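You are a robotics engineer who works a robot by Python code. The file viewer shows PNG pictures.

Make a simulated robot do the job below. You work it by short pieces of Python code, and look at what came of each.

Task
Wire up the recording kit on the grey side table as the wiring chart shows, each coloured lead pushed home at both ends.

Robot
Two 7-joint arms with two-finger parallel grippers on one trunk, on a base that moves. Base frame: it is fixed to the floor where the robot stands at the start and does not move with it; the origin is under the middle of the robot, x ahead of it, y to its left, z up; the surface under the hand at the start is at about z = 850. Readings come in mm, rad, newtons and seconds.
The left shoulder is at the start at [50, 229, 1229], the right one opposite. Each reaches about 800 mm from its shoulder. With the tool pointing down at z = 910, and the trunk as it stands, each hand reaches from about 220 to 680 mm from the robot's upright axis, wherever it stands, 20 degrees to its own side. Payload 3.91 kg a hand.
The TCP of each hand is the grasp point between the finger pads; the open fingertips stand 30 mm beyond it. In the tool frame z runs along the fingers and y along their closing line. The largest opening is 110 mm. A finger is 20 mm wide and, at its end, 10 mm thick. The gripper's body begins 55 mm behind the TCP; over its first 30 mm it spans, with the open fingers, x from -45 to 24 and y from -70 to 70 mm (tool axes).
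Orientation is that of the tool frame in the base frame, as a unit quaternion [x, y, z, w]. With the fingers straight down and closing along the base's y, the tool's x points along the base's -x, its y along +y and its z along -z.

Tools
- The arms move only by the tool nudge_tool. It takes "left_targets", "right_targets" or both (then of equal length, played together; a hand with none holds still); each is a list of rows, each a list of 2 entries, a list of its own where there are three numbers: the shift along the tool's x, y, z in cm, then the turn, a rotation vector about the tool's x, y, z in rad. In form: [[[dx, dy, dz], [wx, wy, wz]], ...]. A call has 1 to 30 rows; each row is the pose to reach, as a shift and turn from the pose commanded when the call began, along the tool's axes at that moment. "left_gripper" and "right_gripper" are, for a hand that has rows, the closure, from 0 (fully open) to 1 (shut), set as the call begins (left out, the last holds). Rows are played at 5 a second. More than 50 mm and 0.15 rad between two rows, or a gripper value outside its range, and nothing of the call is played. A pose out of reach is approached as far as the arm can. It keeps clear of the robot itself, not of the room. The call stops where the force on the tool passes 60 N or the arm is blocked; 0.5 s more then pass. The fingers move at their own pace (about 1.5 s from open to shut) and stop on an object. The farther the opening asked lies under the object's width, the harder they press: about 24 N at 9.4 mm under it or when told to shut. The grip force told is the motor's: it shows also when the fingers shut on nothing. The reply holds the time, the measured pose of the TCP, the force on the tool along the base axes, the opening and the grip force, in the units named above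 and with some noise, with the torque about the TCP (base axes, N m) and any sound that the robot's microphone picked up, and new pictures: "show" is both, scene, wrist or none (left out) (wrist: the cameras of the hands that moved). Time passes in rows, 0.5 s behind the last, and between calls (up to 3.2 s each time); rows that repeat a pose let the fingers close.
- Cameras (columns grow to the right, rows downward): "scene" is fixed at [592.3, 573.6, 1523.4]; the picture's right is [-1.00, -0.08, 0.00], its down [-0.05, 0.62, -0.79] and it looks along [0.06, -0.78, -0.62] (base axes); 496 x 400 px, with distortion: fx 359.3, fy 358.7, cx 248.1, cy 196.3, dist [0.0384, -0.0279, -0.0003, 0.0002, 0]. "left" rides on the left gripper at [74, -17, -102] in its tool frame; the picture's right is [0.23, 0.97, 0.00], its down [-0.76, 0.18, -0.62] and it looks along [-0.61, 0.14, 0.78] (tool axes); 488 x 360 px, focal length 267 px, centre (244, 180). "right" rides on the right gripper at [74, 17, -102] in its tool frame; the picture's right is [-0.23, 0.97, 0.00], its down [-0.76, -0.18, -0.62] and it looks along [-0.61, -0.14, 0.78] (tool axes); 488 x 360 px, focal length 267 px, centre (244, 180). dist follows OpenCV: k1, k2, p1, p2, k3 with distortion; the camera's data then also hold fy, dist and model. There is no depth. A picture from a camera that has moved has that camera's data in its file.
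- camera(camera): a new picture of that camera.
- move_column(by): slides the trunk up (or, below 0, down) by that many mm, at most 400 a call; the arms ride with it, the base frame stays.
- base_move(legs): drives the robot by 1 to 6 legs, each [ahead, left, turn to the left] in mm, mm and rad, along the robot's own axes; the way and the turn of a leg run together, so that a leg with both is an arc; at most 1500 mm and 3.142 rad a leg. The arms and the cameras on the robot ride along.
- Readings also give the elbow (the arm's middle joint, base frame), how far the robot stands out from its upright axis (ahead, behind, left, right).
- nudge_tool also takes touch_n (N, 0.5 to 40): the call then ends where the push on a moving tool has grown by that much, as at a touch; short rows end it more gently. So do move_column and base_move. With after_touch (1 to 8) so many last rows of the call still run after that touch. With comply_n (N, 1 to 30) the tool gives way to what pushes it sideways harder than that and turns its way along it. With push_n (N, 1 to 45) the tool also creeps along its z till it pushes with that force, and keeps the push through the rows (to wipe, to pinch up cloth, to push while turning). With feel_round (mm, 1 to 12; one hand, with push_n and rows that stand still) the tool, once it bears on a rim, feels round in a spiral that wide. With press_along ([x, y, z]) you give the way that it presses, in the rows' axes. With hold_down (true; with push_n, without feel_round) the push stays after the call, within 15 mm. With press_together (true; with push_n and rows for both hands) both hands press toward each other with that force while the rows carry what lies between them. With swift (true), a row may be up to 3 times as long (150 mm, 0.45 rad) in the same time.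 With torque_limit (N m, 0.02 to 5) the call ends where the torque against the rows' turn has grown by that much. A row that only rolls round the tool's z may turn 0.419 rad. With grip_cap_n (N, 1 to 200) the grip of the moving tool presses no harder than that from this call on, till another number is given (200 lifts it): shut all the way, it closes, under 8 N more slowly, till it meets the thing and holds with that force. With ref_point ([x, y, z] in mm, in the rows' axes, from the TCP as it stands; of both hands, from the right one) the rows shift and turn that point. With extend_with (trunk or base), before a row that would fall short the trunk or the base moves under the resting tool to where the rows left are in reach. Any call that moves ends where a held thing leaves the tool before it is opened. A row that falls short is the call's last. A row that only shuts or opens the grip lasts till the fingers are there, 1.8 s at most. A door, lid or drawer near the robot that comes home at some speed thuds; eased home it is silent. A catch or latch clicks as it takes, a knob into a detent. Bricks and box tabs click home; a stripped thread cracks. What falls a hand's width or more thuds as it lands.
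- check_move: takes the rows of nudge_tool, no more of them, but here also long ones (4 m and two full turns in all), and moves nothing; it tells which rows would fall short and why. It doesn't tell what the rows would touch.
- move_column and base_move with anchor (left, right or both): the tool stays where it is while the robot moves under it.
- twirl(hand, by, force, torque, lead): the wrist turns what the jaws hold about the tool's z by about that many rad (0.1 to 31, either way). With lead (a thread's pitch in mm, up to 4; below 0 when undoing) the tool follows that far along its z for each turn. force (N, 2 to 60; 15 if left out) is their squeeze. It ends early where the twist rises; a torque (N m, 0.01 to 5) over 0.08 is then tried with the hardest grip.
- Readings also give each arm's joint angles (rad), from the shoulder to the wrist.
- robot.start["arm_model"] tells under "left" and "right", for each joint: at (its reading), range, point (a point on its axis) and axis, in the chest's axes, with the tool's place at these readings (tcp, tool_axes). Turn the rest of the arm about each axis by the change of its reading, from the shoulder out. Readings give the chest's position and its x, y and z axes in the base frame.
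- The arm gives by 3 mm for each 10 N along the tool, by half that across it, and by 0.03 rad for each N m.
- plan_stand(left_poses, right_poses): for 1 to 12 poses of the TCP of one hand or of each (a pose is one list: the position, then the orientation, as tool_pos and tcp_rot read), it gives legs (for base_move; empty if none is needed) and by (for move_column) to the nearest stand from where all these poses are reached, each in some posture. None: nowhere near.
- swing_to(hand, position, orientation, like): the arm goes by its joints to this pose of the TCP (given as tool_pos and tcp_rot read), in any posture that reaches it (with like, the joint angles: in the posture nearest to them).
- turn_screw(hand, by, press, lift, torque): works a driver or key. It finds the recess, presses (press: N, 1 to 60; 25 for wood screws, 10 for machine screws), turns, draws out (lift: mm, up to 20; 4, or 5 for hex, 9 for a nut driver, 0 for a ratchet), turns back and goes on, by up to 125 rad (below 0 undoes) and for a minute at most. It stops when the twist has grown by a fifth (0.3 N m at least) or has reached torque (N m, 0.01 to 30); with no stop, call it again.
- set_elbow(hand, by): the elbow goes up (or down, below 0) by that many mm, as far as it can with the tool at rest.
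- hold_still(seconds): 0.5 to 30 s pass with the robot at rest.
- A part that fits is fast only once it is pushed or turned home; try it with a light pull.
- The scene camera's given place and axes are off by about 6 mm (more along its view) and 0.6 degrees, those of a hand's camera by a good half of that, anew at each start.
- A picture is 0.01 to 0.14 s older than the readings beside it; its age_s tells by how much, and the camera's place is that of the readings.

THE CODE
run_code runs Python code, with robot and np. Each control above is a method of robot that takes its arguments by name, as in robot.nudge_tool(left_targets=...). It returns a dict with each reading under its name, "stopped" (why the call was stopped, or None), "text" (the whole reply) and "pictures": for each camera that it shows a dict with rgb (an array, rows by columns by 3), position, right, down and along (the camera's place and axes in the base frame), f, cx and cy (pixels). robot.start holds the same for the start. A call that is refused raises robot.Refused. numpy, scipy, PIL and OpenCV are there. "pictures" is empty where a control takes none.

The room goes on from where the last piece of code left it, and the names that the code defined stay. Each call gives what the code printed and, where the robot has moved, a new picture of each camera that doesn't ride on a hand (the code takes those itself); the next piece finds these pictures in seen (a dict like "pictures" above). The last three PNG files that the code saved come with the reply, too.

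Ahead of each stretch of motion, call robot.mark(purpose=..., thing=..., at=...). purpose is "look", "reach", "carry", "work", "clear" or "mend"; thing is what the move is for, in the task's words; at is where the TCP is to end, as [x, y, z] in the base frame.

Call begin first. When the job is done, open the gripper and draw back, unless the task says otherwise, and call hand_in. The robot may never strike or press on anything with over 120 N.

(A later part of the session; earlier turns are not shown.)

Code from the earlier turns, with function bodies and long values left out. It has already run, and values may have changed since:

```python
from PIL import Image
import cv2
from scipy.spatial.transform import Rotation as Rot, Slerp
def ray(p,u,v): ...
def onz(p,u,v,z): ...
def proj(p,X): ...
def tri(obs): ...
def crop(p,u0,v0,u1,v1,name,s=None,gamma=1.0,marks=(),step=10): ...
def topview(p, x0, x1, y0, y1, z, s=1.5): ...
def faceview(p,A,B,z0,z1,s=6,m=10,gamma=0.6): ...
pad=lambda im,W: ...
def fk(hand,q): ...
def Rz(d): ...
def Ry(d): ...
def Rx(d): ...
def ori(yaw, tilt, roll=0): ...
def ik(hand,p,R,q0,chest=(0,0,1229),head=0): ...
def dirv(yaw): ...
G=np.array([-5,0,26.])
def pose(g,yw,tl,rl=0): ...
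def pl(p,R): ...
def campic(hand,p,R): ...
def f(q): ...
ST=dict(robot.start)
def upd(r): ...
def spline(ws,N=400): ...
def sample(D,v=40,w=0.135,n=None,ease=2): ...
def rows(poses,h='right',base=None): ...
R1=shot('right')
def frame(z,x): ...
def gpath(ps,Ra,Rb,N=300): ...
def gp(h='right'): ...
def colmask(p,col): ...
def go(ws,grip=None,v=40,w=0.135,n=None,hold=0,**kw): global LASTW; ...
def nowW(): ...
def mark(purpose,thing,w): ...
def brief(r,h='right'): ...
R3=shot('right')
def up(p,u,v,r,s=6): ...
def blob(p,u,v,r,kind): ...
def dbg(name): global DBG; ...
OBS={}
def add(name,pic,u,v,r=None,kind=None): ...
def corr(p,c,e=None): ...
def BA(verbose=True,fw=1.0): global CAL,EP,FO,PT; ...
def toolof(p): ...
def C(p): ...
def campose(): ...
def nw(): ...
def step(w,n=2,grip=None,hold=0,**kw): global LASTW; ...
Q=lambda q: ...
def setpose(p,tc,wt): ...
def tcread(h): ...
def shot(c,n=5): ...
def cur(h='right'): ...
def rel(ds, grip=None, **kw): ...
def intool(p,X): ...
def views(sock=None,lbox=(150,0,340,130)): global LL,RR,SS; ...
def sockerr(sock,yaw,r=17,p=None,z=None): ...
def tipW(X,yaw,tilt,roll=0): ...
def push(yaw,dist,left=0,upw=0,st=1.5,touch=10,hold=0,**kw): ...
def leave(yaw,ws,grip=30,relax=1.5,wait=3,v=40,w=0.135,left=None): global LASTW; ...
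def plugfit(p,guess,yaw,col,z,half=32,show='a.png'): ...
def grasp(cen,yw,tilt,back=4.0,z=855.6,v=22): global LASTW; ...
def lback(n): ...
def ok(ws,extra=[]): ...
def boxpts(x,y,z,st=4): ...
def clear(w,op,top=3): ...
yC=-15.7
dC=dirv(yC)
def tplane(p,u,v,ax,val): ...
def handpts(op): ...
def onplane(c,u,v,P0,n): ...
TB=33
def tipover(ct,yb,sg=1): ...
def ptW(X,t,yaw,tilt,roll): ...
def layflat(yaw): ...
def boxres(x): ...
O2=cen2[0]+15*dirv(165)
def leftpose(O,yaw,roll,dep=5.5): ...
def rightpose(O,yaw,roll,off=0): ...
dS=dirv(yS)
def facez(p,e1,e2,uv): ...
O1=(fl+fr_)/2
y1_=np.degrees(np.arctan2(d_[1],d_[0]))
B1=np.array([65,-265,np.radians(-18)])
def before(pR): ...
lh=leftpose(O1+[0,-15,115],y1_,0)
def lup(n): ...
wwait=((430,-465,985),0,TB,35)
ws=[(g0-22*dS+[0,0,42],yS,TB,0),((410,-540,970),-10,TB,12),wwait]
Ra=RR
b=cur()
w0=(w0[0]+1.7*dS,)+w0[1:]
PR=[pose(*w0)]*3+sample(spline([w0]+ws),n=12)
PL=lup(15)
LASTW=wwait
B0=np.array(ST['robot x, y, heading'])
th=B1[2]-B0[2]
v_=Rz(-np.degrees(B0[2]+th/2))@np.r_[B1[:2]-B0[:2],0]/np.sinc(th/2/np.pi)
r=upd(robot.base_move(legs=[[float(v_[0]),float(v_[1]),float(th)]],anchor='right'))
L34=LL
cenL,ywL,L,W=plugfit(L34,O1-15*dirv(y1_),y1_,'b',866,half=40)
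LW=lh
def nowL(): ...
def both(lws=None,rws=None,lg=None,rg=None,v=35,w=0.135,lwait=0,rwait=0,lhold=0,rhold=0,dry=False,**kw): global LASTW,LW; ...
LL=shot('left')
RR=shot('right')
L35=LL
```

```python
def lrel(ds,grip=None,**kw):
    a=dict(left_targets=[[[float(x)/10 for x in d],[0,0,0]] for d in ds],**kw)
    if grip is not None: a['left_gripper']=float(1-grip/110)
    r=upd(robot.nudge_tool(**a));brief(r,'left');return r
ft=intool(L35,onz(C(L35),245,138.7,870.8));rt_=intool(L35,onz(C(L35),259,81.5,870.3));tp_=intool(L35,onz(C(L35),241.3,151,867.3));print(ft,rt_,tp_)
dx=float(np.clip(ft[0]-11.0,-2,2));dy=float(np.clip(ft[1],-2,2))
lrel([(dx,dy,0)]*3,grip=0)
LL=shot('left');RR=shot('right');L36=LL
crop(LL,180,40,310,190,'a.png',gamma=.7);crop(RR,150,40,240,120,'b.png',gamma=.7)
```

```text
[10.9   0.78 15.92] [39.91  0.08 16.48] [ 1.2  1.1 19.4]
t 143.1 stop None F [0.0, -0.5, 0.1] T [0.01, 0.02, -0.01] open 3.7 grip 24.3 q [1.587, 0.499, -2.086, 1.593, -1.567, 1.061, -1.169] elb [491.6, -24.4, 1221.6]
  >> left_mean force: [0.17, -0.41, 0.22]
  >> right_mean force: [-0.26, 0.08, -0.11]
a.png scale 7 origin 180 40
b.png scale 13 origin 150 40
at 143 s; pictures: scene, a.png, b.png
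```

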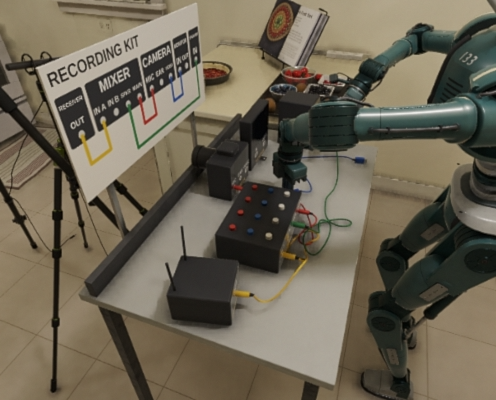

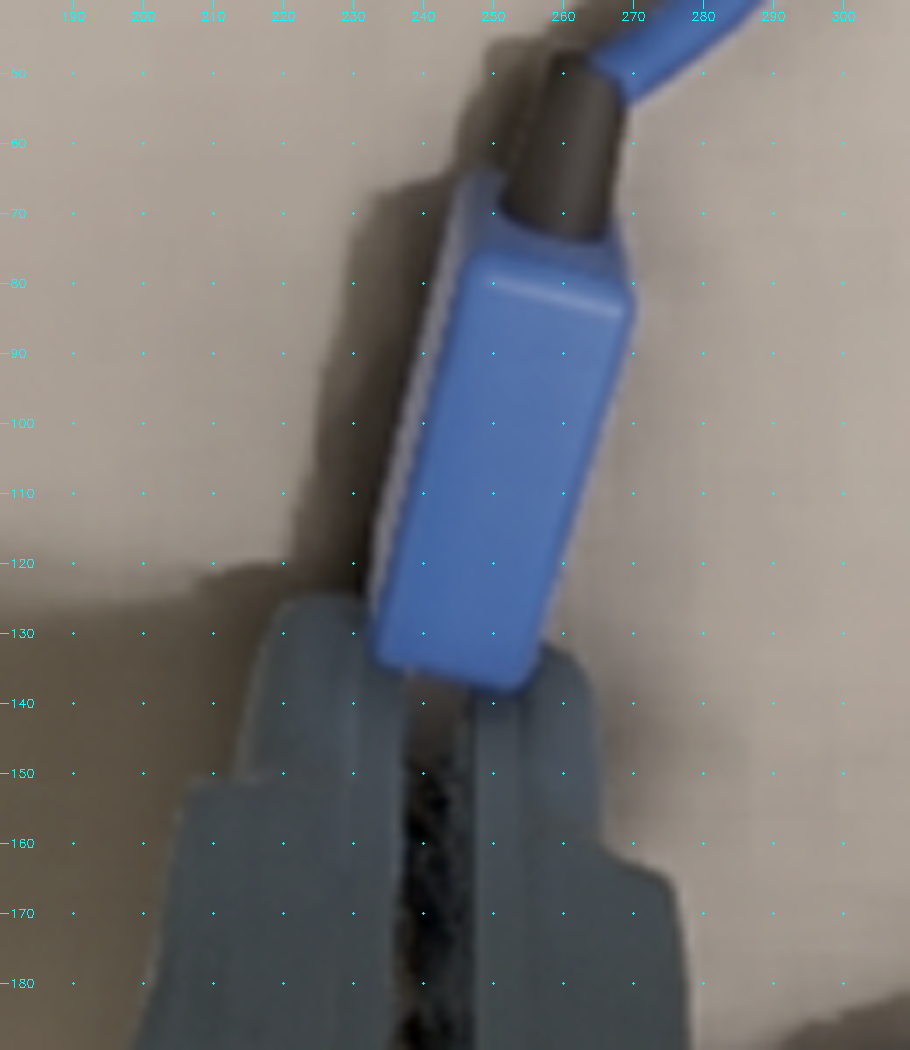

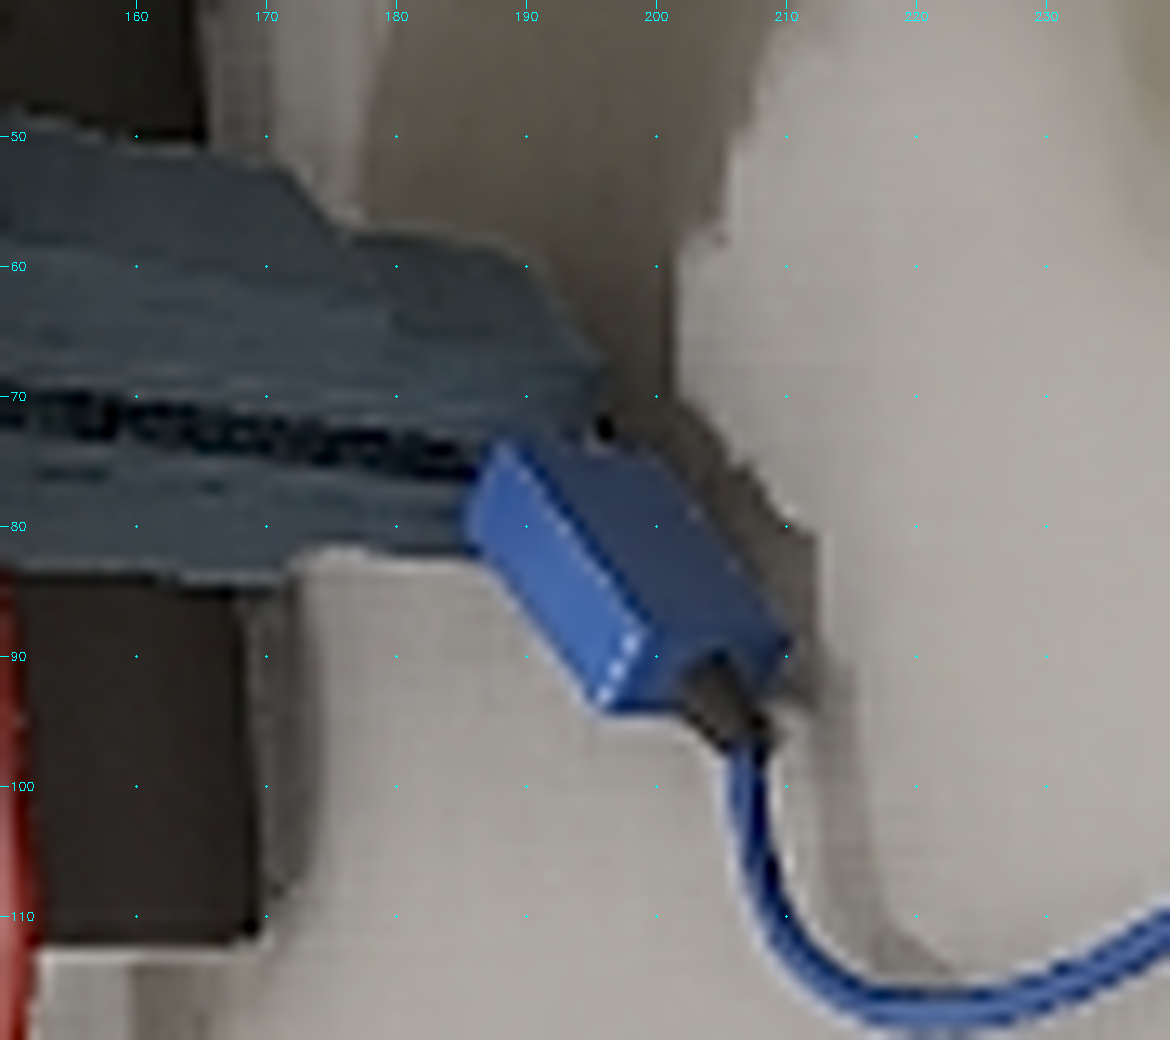

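```python
ft=intool(L36,onz(C(L36),243.7,136.5,870.8));OL=np.array([ft[0],0,ft[2]+10.2]);print(OL)
def leftheld(O,yaw,roll): return ptW(O,OL,yaw-180,0,-roll)
OH=np.array([505,-375,942.]);yH=5
lws=[leftheld((537,-305,893),28,-4),leftheld(OH,yH,-45)]
both(lws,[rightpose(OH,yH,-45,0)],dry=True)
robot.mark(purpose='carry',thing='blue lead, plug passed to the right hand',at=[float(x) for x in pose(*lws[-1])[0]])
both(lws,[rightpose(OH,yH,-45,28)],v=22,w=.11)
LL=shot('left');RR=shot('right');L37=LL;R37=RR
def plugL(p):
    P0,R=p['tcp'];return P0+R@OL,R@np.diag([-1.,1,-1])
def boxmarks(p,O,Rb): return proj(C(p),np.array([O+Rb@[x,y,z] for x in (0,-30) for y in (-5.7,5.7) for z in (-10.3,10.3)]))
O_,Rb=plugL(LL);print(O_)
crop(LL,130,0,330,190,'a.png',gamma=.7,marks=boxmarks(LL,O_,Rb));crop(RR,170,50,320,210,'b.png',gamma=.7,marks=boxmarks(RR,O_,Rb))
```

```text
[12.17  0.   25.75]
left rows 9 clear (17.6, 'rail', 'mixer')
right rows 9 clear (40.3, 'cam', 'speaker')
every row is in reach
left rows 11 clear (13.0, 'rail', 'mixer')
right rows 11 clear (40.7, 'cam', 'speaker')
every row is in reach
t 145.8 stop None F [0.3, -0.5, -0.1] T [0.02, 0.02, -0.03] open 3.7 grip 24.2 q [1.543, 0.766, -1.979, 1.929, -1.817, 0.398, -1.485] elb [471.2, 50.8, 1213.7]
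left [ 522.29 -373.52  943.1 ] [-175.21   -0.26   44.8 ] aim [ 522.13 -373.68  941.82]
t 145.8 stop None F [-0.7, 0.2, -0.2] T [0.03, 0.0, -0.02] open 35.8 grip 0.0 q [1.157, 0.777, -1.567, 2.012, -2.016, 0.51, 1.134] elb [182.2, -761.9, 1134.4]
now [ 472.17 -392.75  956.  ] [ 4.88 32.95 44.64]
aim [ 471.68 -392.81  956.84]
[ 505.17 -374.83  943.22]
a.png scale 5 origin 130 0
b.png scale 6 origin 170 50
at 146 s; pictures: scene, a.png, b.png
```

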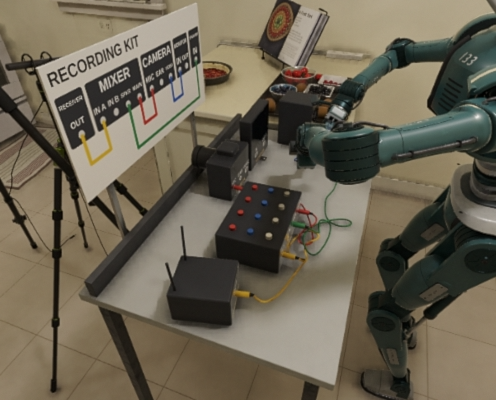

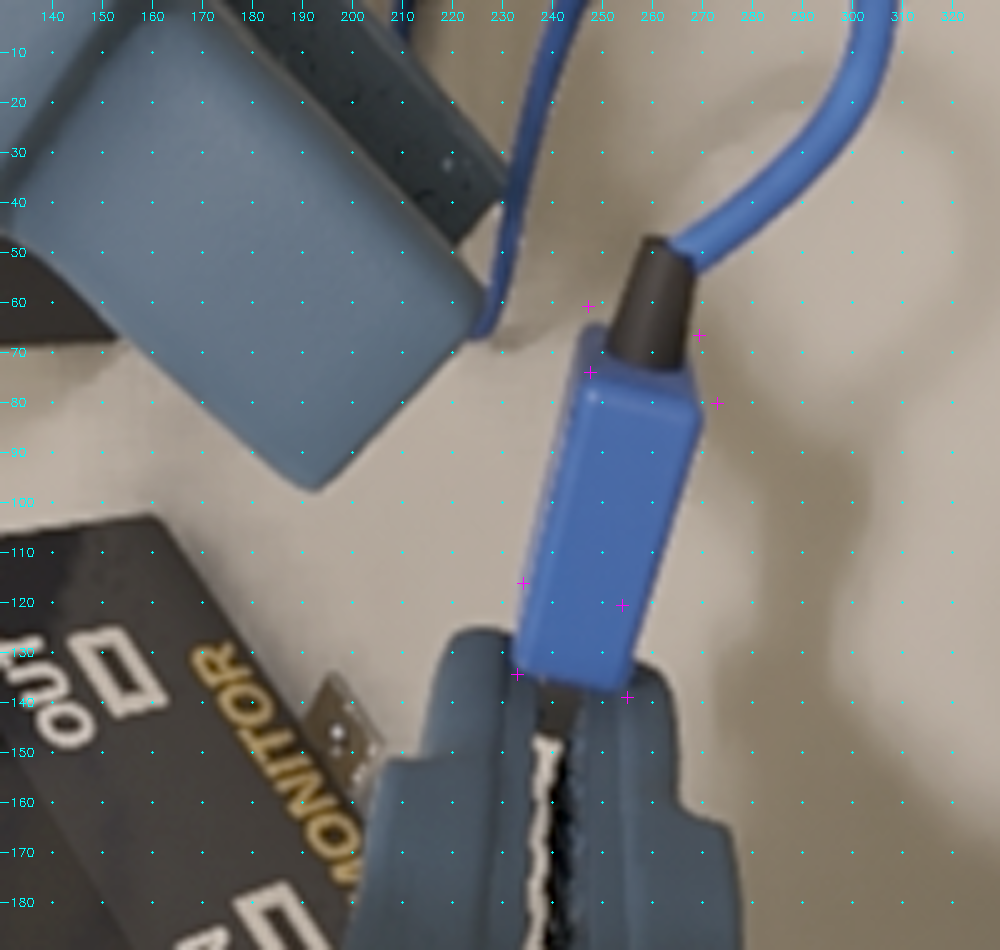

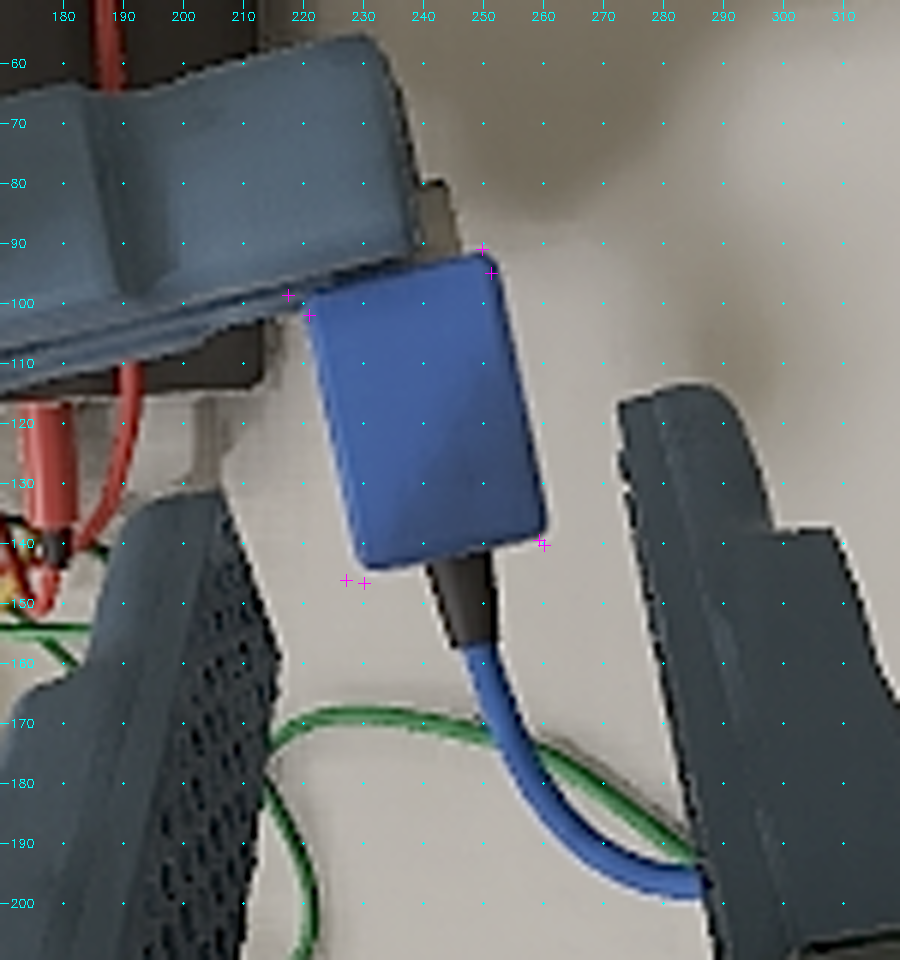

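```python
def Wof(g,R,ref):
    e=Rot.from_matrix(R@np.diag([1.,-1,-1])).as_euler('ZXY',degrees=True);return (np.array(g),e[0]+360*np.round((ref-e[0])/360),-e[2],e[1])
def takepose(O,Rb):
    Rr=Rb@Rx(90)@Ry(-TB)@np.diag([1.,-1,-1]);return Wof(O+Rb@Rx(90)@[-19.3,0,-2.5],Rr,0)
Ofit=onplane(C(R37),235.3,95.2,O_+Rb@[0,-5.2,0],Rb[:,1])+Rb@[0,5.2,0];print(Rb.T@(Ofit-O_))
wt_=takepose(Ofit,Rb);print(wt_)
mark('reach','blue lead, plug body',wt_)
both(None,[wt_],v=12)
RR=shot('right');LL=shot('left')
crop(LL,150,0,330,190,'a.png',gamma=.7);crop(RR,170,50,320,210,'b.png',gamma=.7)
```

```text
[-0.26  0.   -0.94]
(array([ 485.59, -375.42,  940.73]), np.float64(5.162356918842999), np.float64(33.26117578189908), np.float64(45.203804307934504))
right rows 4 clear (41.3, 'cam', 'speaker')
every row is in reach
t 146.9 stop None F [0.0, -0.5, 0.4] T [-0.02, 0.02, -0.02] open 35.8 grip 0.0 q [1.119, 0.698, -1.56, 1.943, -2.059, 0.501, 1.152] elb [195.2, -745.8, 1117.0]
now [ 485.23 -374.74  940.89] [ 4.93 33.03 45.23]
aim [ 485.59 -375.42  940.73]
a.png scale 5 origin 150 0
b.png scale 6 origin 170 50
at 147 s; pictures: scene, a.png, b.png
```

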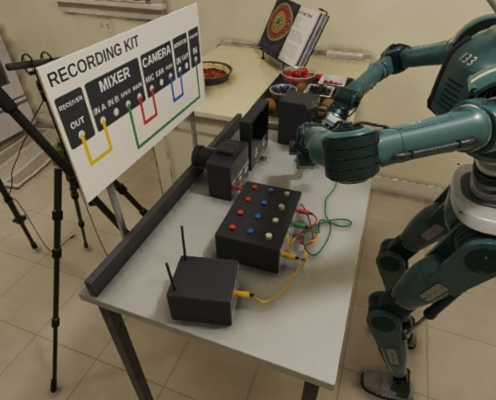

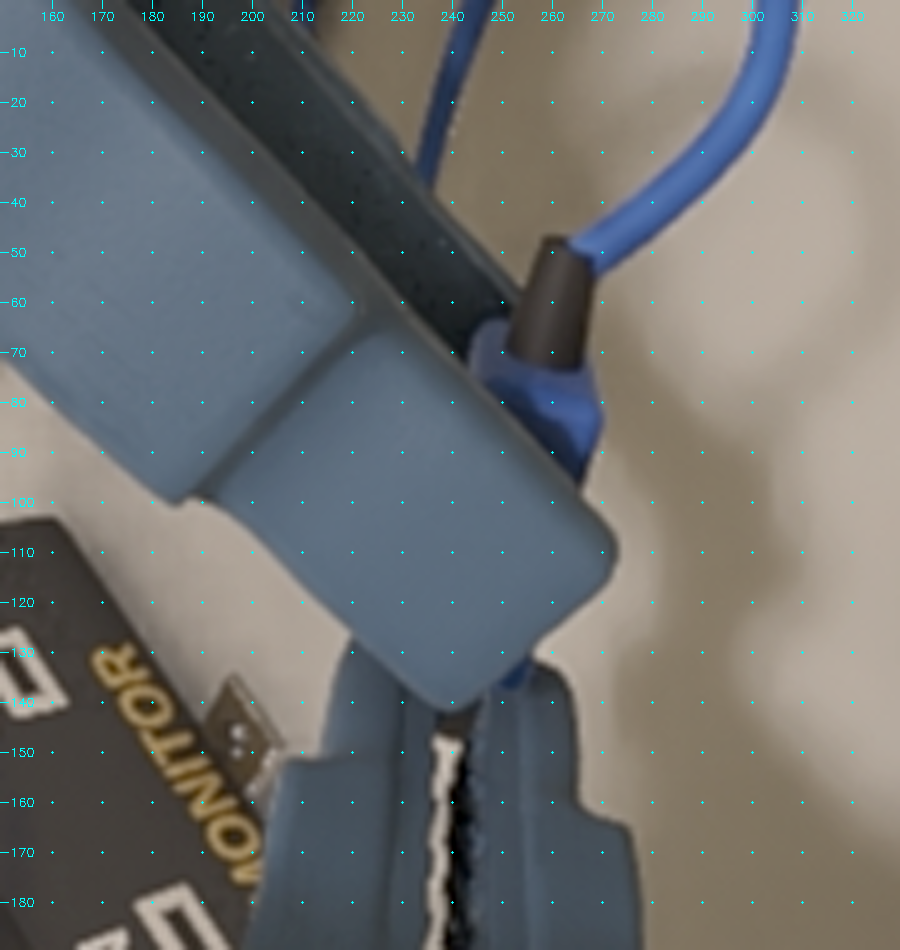

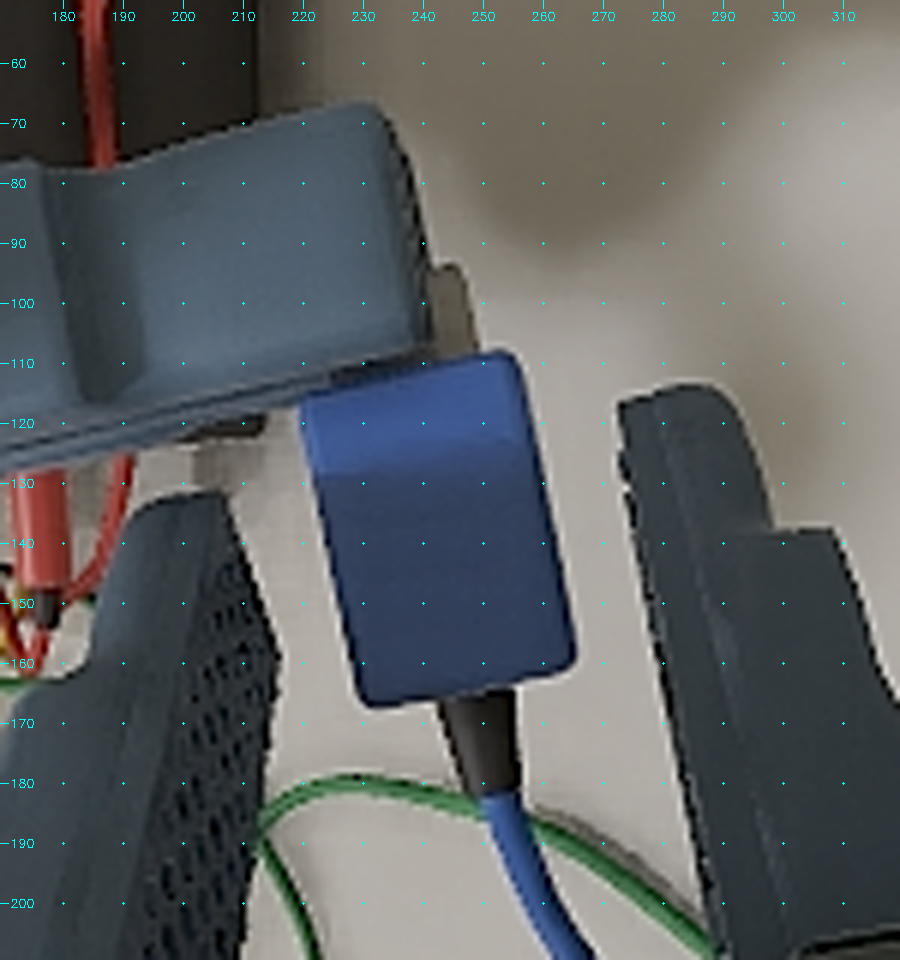

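```python
R38=RR;L38=LL
r=rel([(0,0,0)]*3,grip=0)
RR=shot('right');LL=shot('left');R39=RR;L39=LL
def fingmarks(Lp,Rp,op):
    P0,R=Rp['tcp'];return proj(C(Lp),np.array([P0+R@[x,y,z] for x in (-9.8,9.8) for y in (-op/2-3,op/2+1.5) for z in (30,10)]))
O_,Rb=plugL(LL);OR=intool(RR,O_);RbR=RR['tcp'][1].T@Rb
print('O rel G',ori(0,TB)@(OR-G),'plug turn in hand',Rot.from_matrix(ori(0,TB)@RbR@Rx(90)).as_euler('ZYX',degrees=True))
crop(L37,150,10,280,150,'c.png',gamma=.7,marks=fingmarks(L37,R37,35.8))
crop(LL,190,30,300,160,'a.png',gamma=.7,marks=fingmarks(LL,RR,ST['right_opening']));crop(RR,170,50,320,210,'b.png',gamma=.7)
```

```text
t 148.1 stop None F [0.3, 0.0, -0.4] T [-0.04, 0.01, -0.02] open 20.0 grip 23.6 q [1.115, 0.7, -1.559, 1.943, -2.063, 0.494, 1.15] elb [195.6, -744.7, 1117.1]
  >> left_mean force: [0.39, 0.81, 0.39]
  >> right_mean force: [-0.48, -0.54, -0.08]
now [ 485.83 -375.15  940.6 ] [ 5.26 33.4  45.47]
O rel G [19.99  0.95  1.72] plug turn in hand [-0.19  0.1  -0.2 ]
c.png scale 7 origin 150 10
a.png scale 8 origin 190 30
b.png scale 6 origin 170 50
at 148 s; pictures: scene, c.png, a.png, b.png
```

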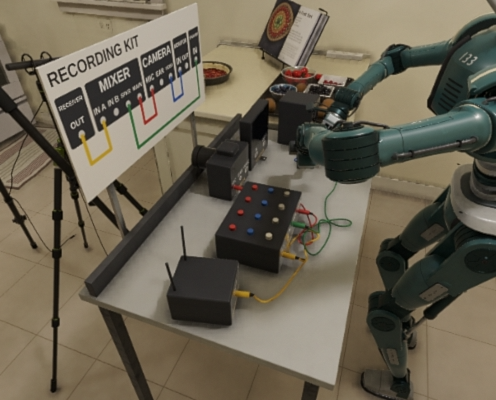

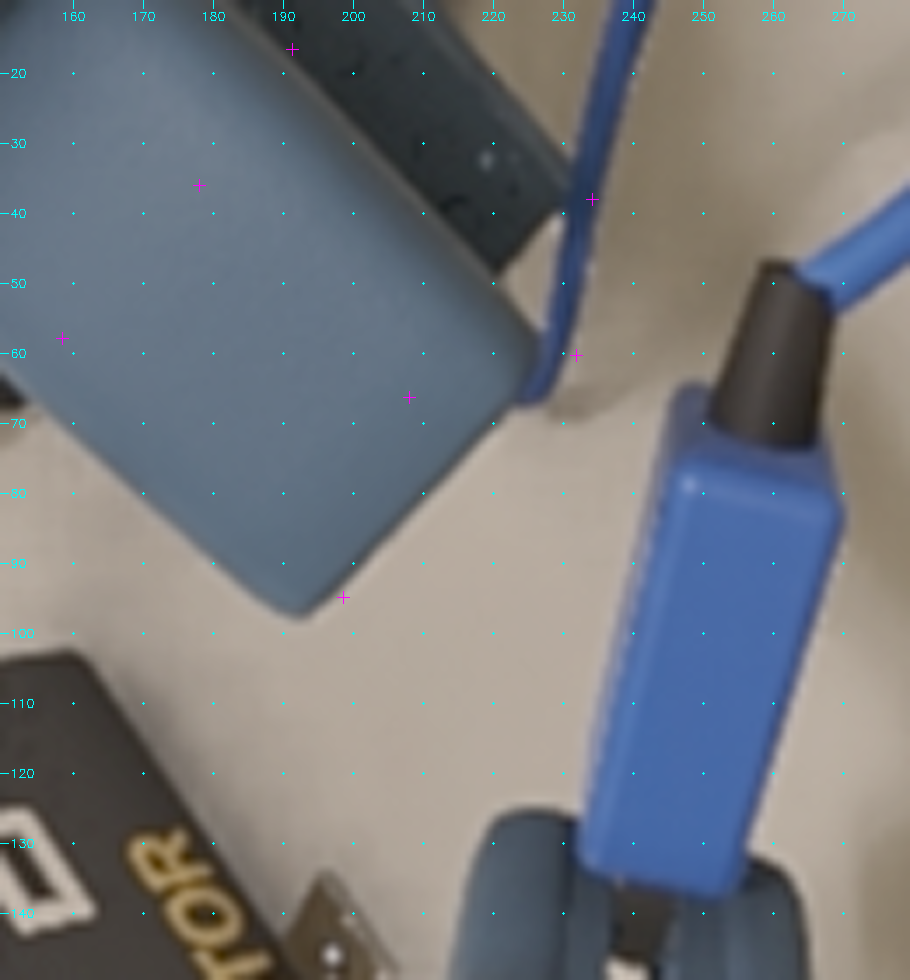

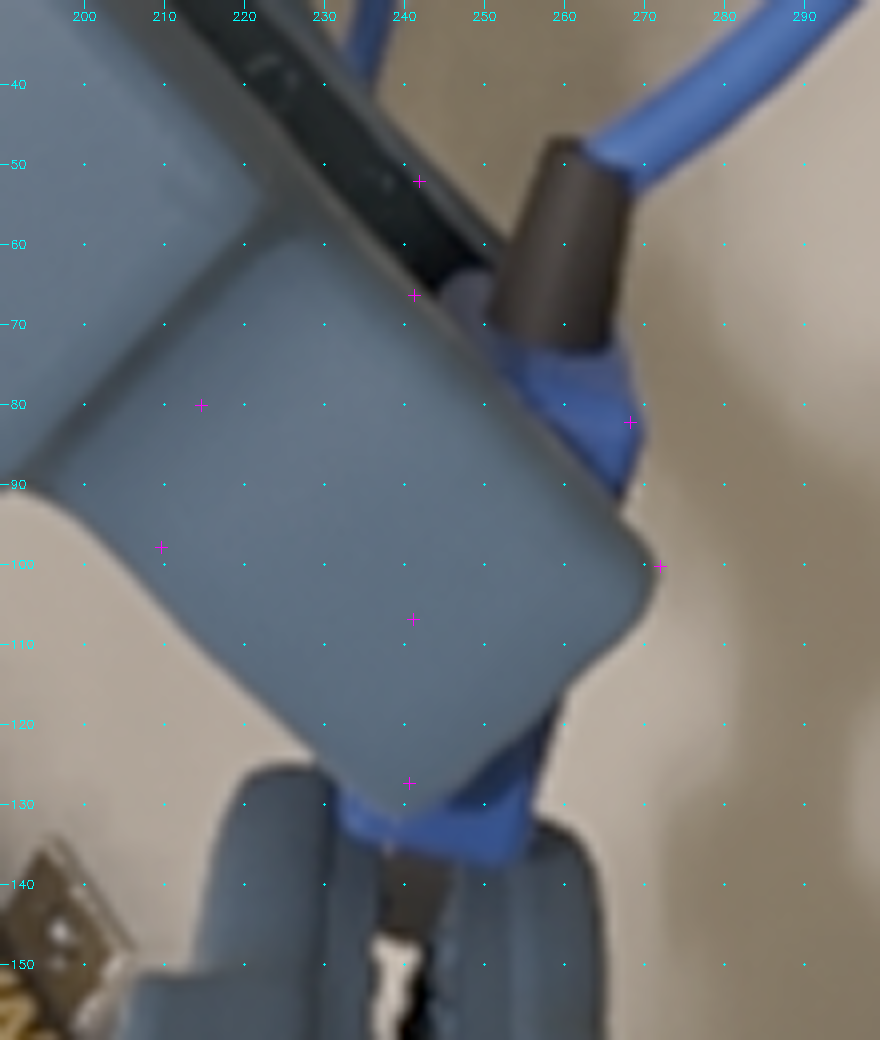

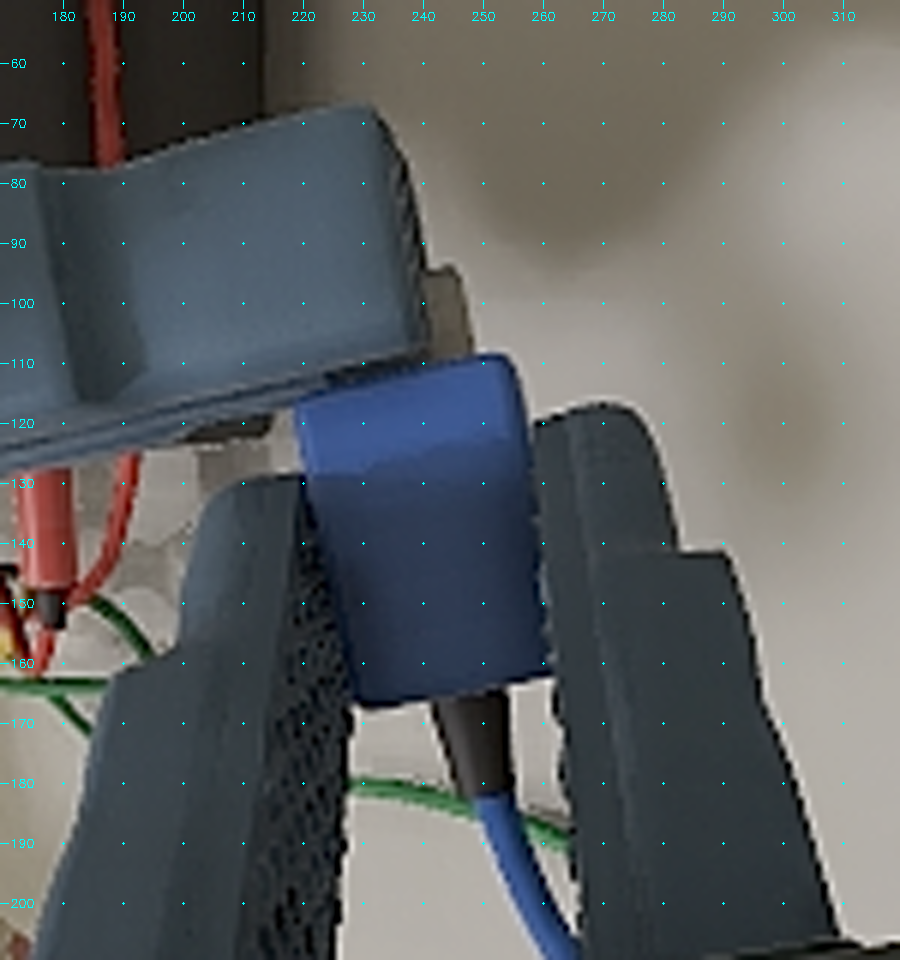

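```python
TIP=G+ori(0,TB).T@np.array([29.6,0,1.9])
PT['MON']=tri([(C(R1),*OBS[('MON','R1')]),(C(L37),*blob(L37,190,184,14,'w'))])[0];print(PT['MON']);DBG=[]
PT['MON']=np.array([657.5,-461.5,889.8])
wh=tipW(PT['MON']-14*dC,yC,TB)
l0=nowL();lw=(l0[0]-115*cur('left')[1][:,2],l0[1],0,38)
rws=[((555,-420,915),-8,TB,18),wh]
# hand-to-hand clearance along the way
from scipy.spatial import cKDTree
def hh(pl_,pr_,ol,orr):
    A=np.vstack(list(handpts(ol).values()))*[1,-1,1]@pl_[1].T+pl_[0];B=np.vstack(list(handpts(orr).values()))@pr_[1].T+pr_[0];return round(float(cKDTree(A).query(B)[0].min()),1)
PRs=[cur()]*5+sample(spline([nowW()]+rws),30);PLs=[cur('left')]*2+sample(spline([l0,lw]),n=len(PRs)-8)+[pose(*lw)]*6
print([hh(a,b,22,20) for a,b in zip(PLs,PRs)])
mark('carry','blue lead to MONITOR IN',wh)
both([lw],rws,lg=22,v=30,lwait=2,rwait=5,lhold=6)
views('MON',lbox=(0,0,488,260));R40=RR
```

```text
[ 657.54 -461.64  890.77]
[9.4, 9.4, 10.5, 12.7, 34.4, 59.2, 71.0, 69.2, 64.7, 64.5, 60.9, 57.9, 63.7, 61.9]
left rows 14 clear (49.1, 'body', 'mixer')
right rows 14 clear (25.5, 'cam', 'monitor')
every row is in reach
t 151.8 stop None F [-1.2, -0.5, -0.2] T [-0.01, -0.01, 0.02] open 22.2 grip 0.1 q [1.791, 1.033, -1.951, 2.126, -1.475, 0.688, -1.724] elb [425.3, 122.5, 1259.5]
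left [ 515.07 -292.06 1024.11] [-175.15    0.15   38.34] aim [ 515.87 -292.05 1024.12]
t 151.8 stop None F [0.5, 0.1, 0.7] T [-0.01, -0.02, -0.01] open 20.0 grip 23.6 q [1.278, 0.206, -1.658, 1.37, -2.395, 1.189, 1.326] elb [306.4, -636.7, 1137.5]
now [ 615.21 -451.17  888.84] [-15.64  32.8   -0.25]
aim [ 615.53 -449.7   887.9 ]
a.png scale 5 origin 150 0
b.png scale 2 origin 0 0
c.png scale 3 origin 160 80
at 152 s; pictures: scene, a.png, b.png, c.png
```

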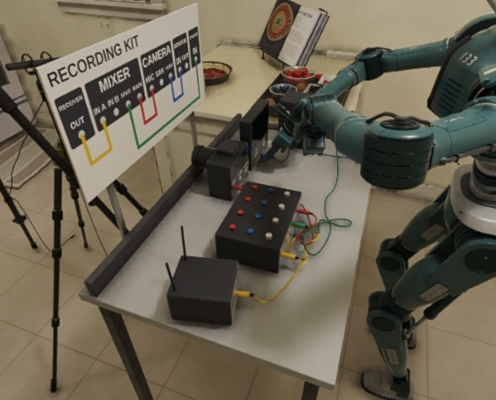

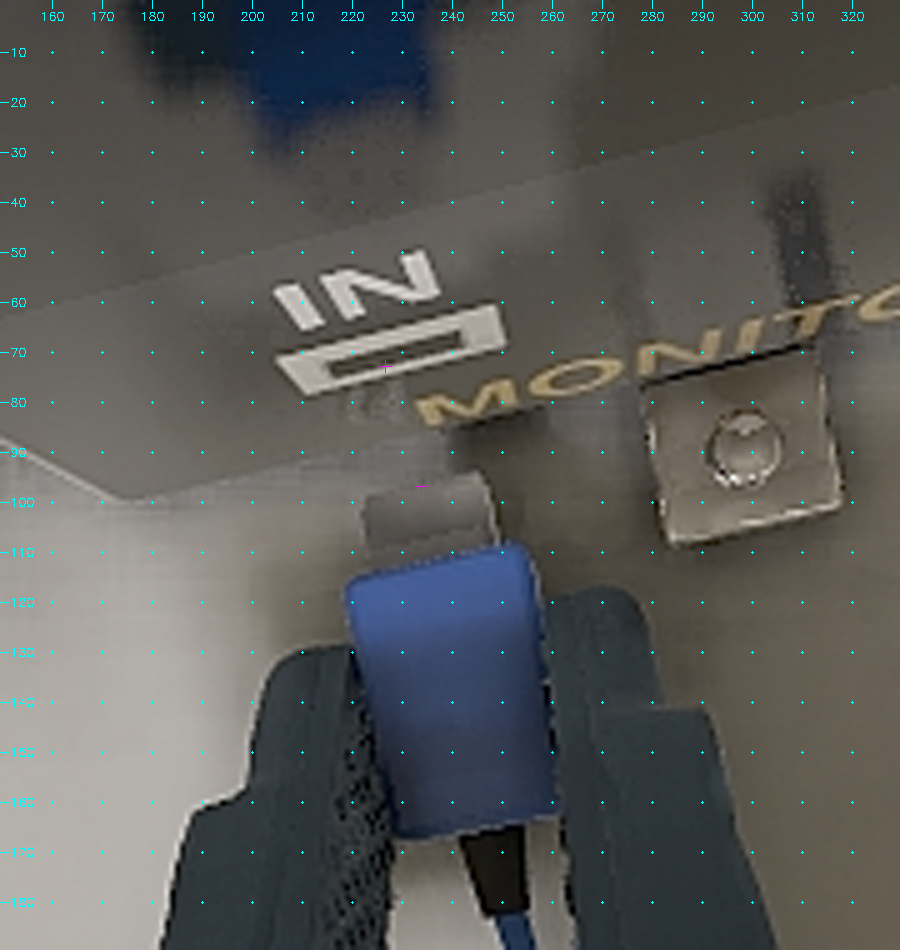

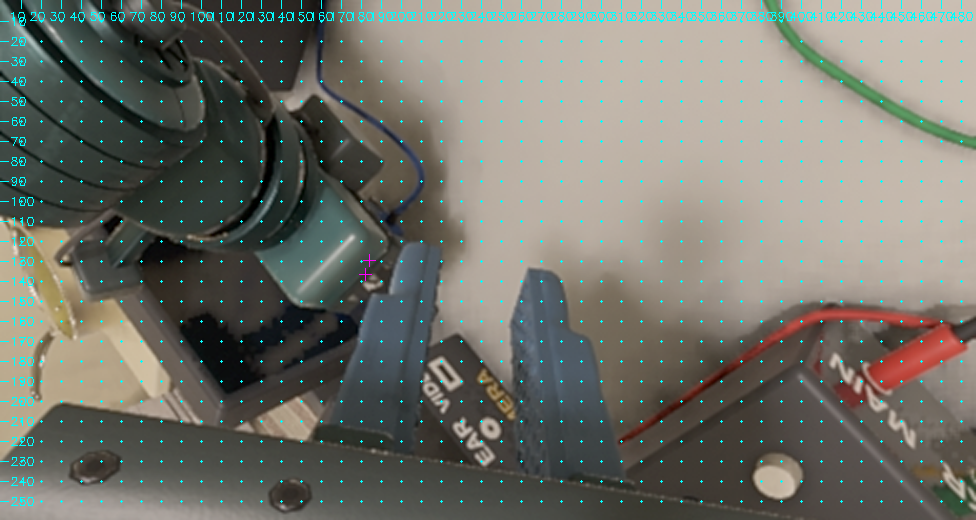

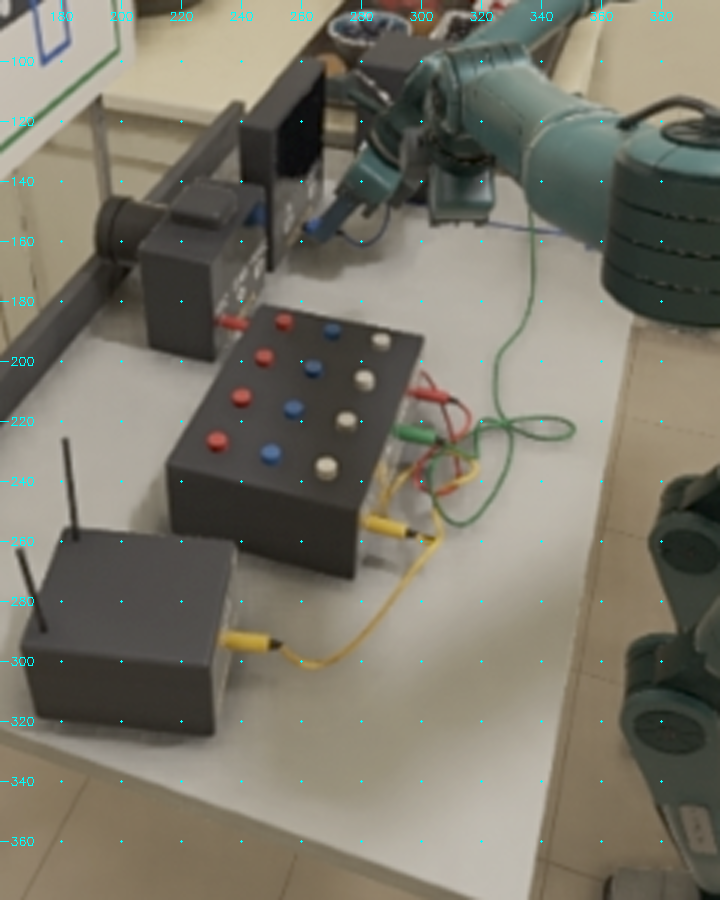

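```python
def rectfit(p,cs,z):
    c=C(p);X=np.array([onz(c,*uv,z+dz) for uv,dz in zip(cs,(7.6,7.6,-7.6,-7.6))]);d=(X[1]-X[0]+X[2]-X[3])/2
    return X.mean(0),np.degrees(np.arctan2(d[0],-d[1])),np.linalg.norm(d)
X,fy,wd=rectfit(R40,[(204.3,71.2),(248.5,60.3),(251.3,69),(210.7,79)],889.8);print(X,fy,wd,facez(R40,(176,100),(276,76.7),proj(C(R40),X)))
t=R40['tcp'][0]+R40['tcp'][1]@TIP;e=Rz(yC).T@(X-t);print(e)
PT['MON']=X
mark('work','blue lead into MONITOR IN',tipW(X+10*dC,yC,TB))
step(tipW(X-3*dC,yC,TB),n=2)
RR=shot('right');R41=RR;crop(RR,185,55,285,135,'a.png',gamma=.7,marks=proj(C(RR),np.array([X,RR['tcp'][0]+RR['tcp'][1]@TIP])))
```

```text
[ 658.22 -463.14  889.8 ] -15.577088240648155 24.42037935040972 (np.float64(-15.804597891225535), array([ 659.44, -463.08,  886.27]))
[15.04  0.08 -0.84]
t 152.7 stop None F [0.6, -0.7, -0.9] T [0.0, 0.0, 0.0] open 20.0 grip 23.5 q [1.274, 0.19, -1.649, 1.312, -2.384, 1.152, 1.295] elb [309.9, -630.3, 1137.4]
now [ 627.61 -452.65  888.31] [-15.75  33.     0.45]
a.png scale 13 origin 185 55
at 153 s; pictures: scene, a.png
```

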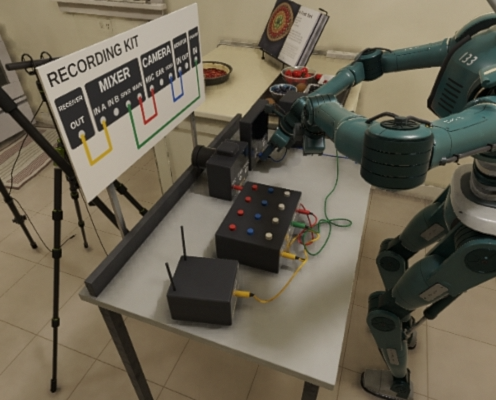

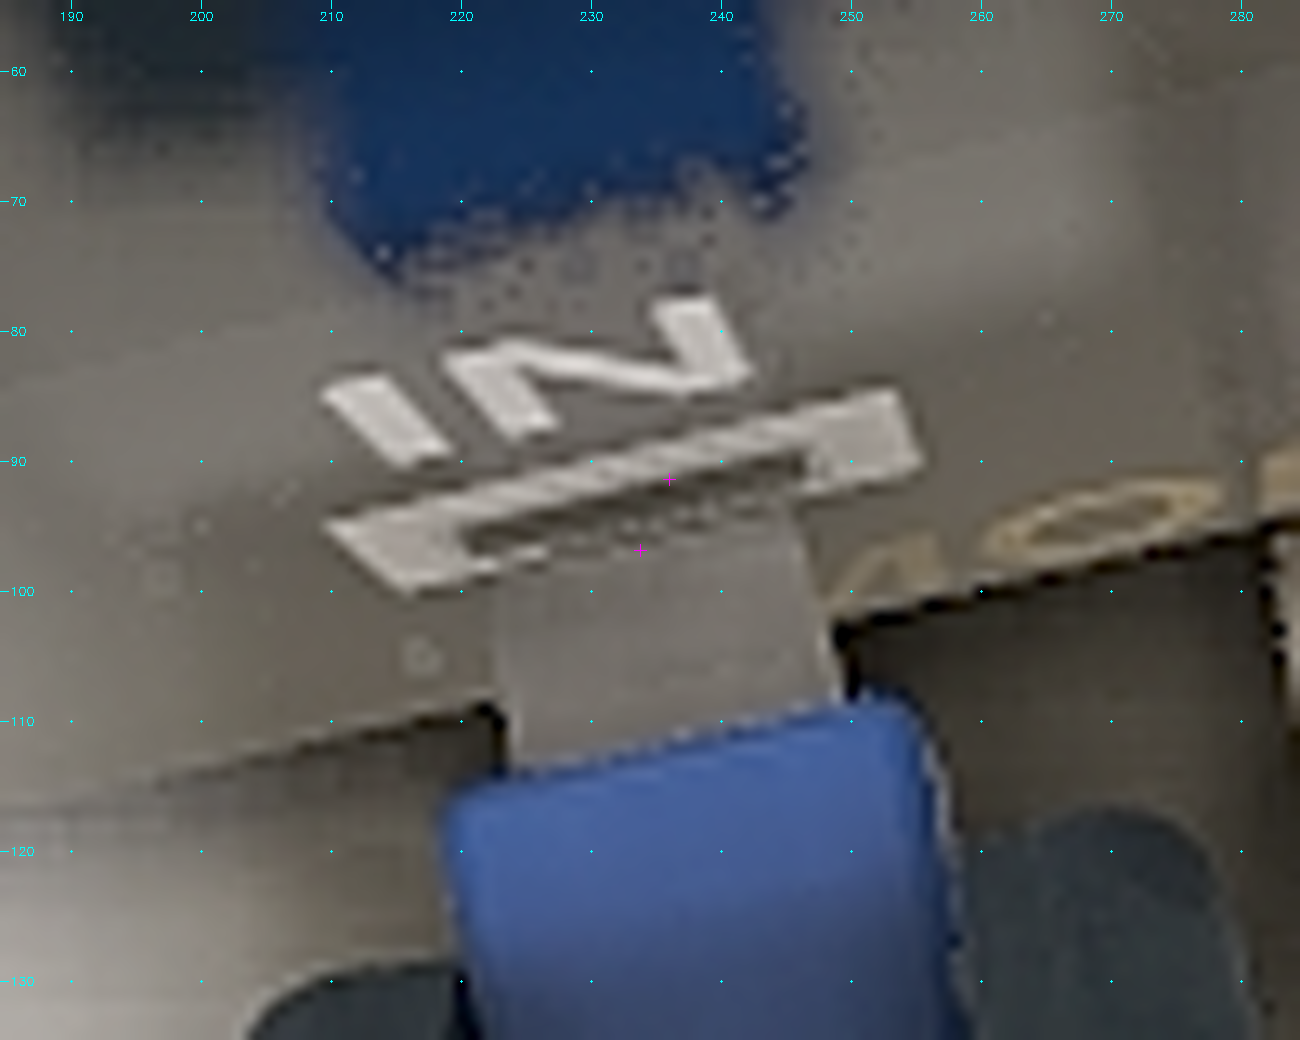

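```python
X,fy,wd=rectfit(R41,[(209.2,94.8),(253.3,84.2),(255.7,90.4),(215.7,100.3)],889.8)
e=Rz(yC).T@(X-(R41['tcp'][0]+R41['tcp'][1]@TIP));print(e,fy,wd)
r=push(yC,e[0]+5,e[1],-0.2,st=1.6,touch=6)
if r['stopped'] is None:
    r=push(yC,12,0,-0.4,st=3,touch=24,hold=3)
RR=shot('right');crop(RR,185,70,285,150,'a.png',gamma=.7,s=10)
```

```text
[ 2.39 -0.17 -0.41] -15.351530440875528 24.317305418073964
t 154.0 stop None F [-4.3, -0.5, 0.0] T [0.0, 0.11, -0.04] open 20.0 grip 23.7 q [1.276, 0.178, -1.646, 1.279, -2.372, 1.143, 1.274] elb [309.6, -624.9, 1136.4]
now [ 632.82 -453.62  888.09] [-15.85  32.83   0.28]
   moved [ 4.69  0.69 -0.3 ] F(ahead,left,up) [-4.   -1.64  0.  ]
t 155.5 stop None F [-17.5, 2.0, 2.9] T [-0.01, 0.21, -0.11] open 20.0 grip 24.1 q [1.278, 0.159, -1.639, 1.229, -2.349, 1.131, 1.239] elb [311.9, -618.2, 1138.2]
  >> left_mean force: [-0.06, -0.14, -0.27]
  >> right_mean force: [-17.66, 1.46, 3.05]
  >> heard: snap
now [ 637.92 -455.77  887.74] [-15.84  32.32   0.28]
   moved [ 6.55 -0.76 -0.2 ] F(ahead,left,up) [-17.4   -3.37   3.05]
a.png scale 10 origin 185 70
at 156 s; pictures: scene, a.png
```

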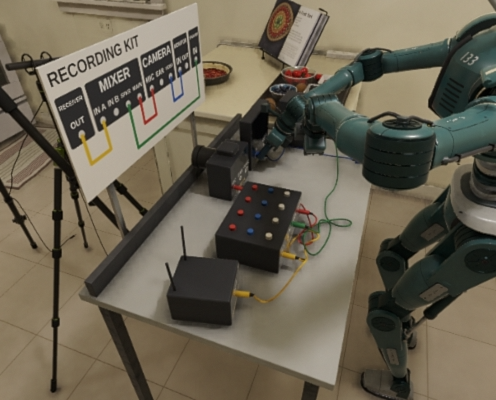

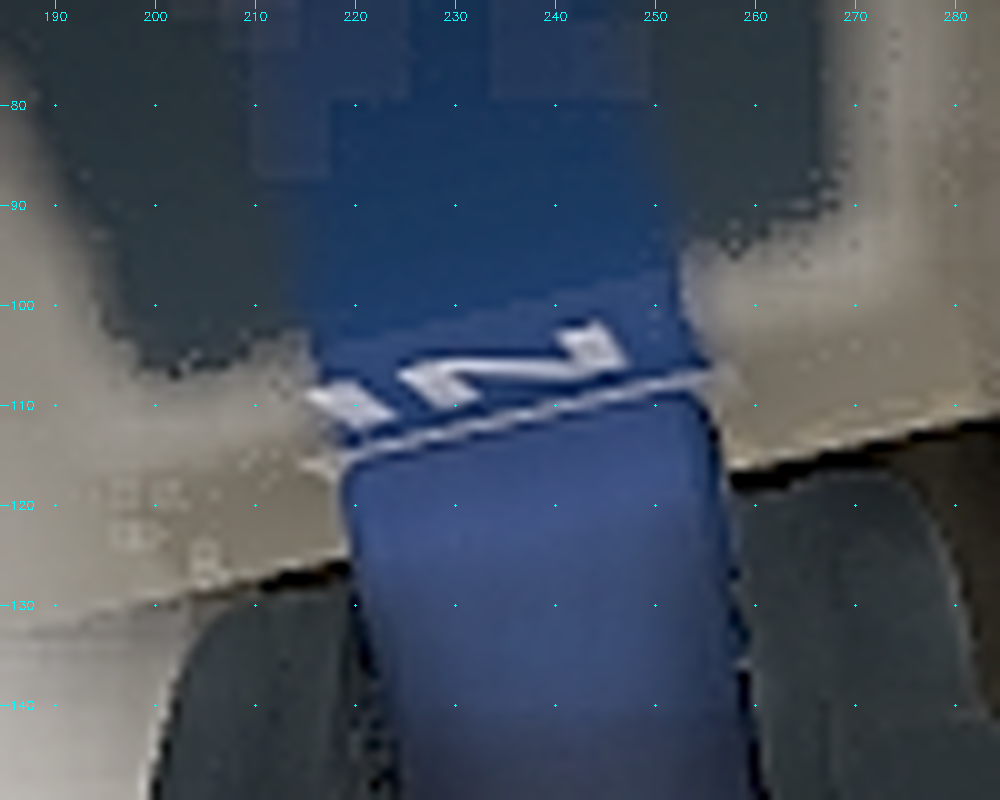

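```python
r=push(yC,-9.2,-0.3,0.9,st=4.7,touch=None,hold=3)
RR=shot('right');crop(RR,185,70,285,150,'a.png',gamma=.7,s=7)
g0=nowW()[0];wwait=((550,-520,1065),-5,TB,35)
rws=[(g0-22*dC+[0,0,45],yC,TB,0),((585,-465,1020),-10,TB,15),wwait]
lws=[((420,-350,1000),-110,0,10),leftpose(O2+[0,0,55],165,0,4)]
both(lws,rws,rwait=3,rhold=10,lwait=4,dry=True)
PLs=[cur('left')]*4+sample(spline([nowL()]+lws),35);n=len(PLs);PRs=[cur()]*3+sample(spline([nowW()]+rws),n=n-13)+[pose(*wwait)]*10
print([hh(a,b,22,36) for a,b in zip(PLs,PRs)])
lws2=[leftheld((305,-480,905),155,0),leftheld((400,-415,930),80,-12),leftheld(OH,yH,-45)]
P2=sample(spline([leftheld(O2,165,0)]+lws2),30);print(len(P2),[hh(a,pose(*wwait),4,36) for a in P2],min([c for c in clear(p,4,14) if c[2]!='table'][0] for p in P2))
PLc=PLs[::3]+[PLs[-1],pose(*leftheld(O2,165,0))]+P2[::2];PRc=PRs[::3];PRc+=[PRs[-1]]*(len(PLc)-len(PRc))
print(robot.check_move(left_targets=rows(PLc,'left'),right_targets=rows(PRc))['text'])
```

```text
t 156.6 stop None F [3.8, 0.3, 0.0] T [0.02, -0.06, 0.05] open 20.0 grip 23.9 q [1.274, 0.173, -1.641, 1.257, -2.372, 1.129, 1.26] elb [310.5, -625.5, 1136.0]
  >> left_mean force: [0.06, 0.29, 0.18]
  >> right_mean force: [2.19, 0.34, 0.28]
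now [ 637.97 -456.29  887.85] [-15.66  33.07   0.49]
   moved [-0.26 -0.18 -0.5 ] F(ahead,left,up) [2.02 0.92 0.28]
a.png scale 7 origin 185 70
left rows 28 clear (96.9, 'tip1', 'mixer')
right rows 28 clear (3.5, 'tip1', 'monitor')
every row is in reach
[69.4, 69.4, 69.4, 68.2, 65.6, 53.6, 43.2, 42.6, 46.1, 49.6, 50.1, 52.8, 55.7, 62.5, 61.4, 57.3, 56.2, 52.8, 47.1, 44.3, 44.2, 46.9, 52.2, 60.2, 70.6, 80.6, 87.6, 91.9]
24 [113.3, 99.3, 88.6, 79.9, 71.5, 65.8, 62.1, 61.1, 62.7, 66.7, 72.2, 78.9, 86.5, 95.4, 101.2, 106.3, 112.9, 119.5, 122.7, 124.4, 126.8, 130.0, 132.9, 134.6] (48.9, 'body', 'mixer')
every row is in reach
at 157 s; pictures: scene, a.png
```

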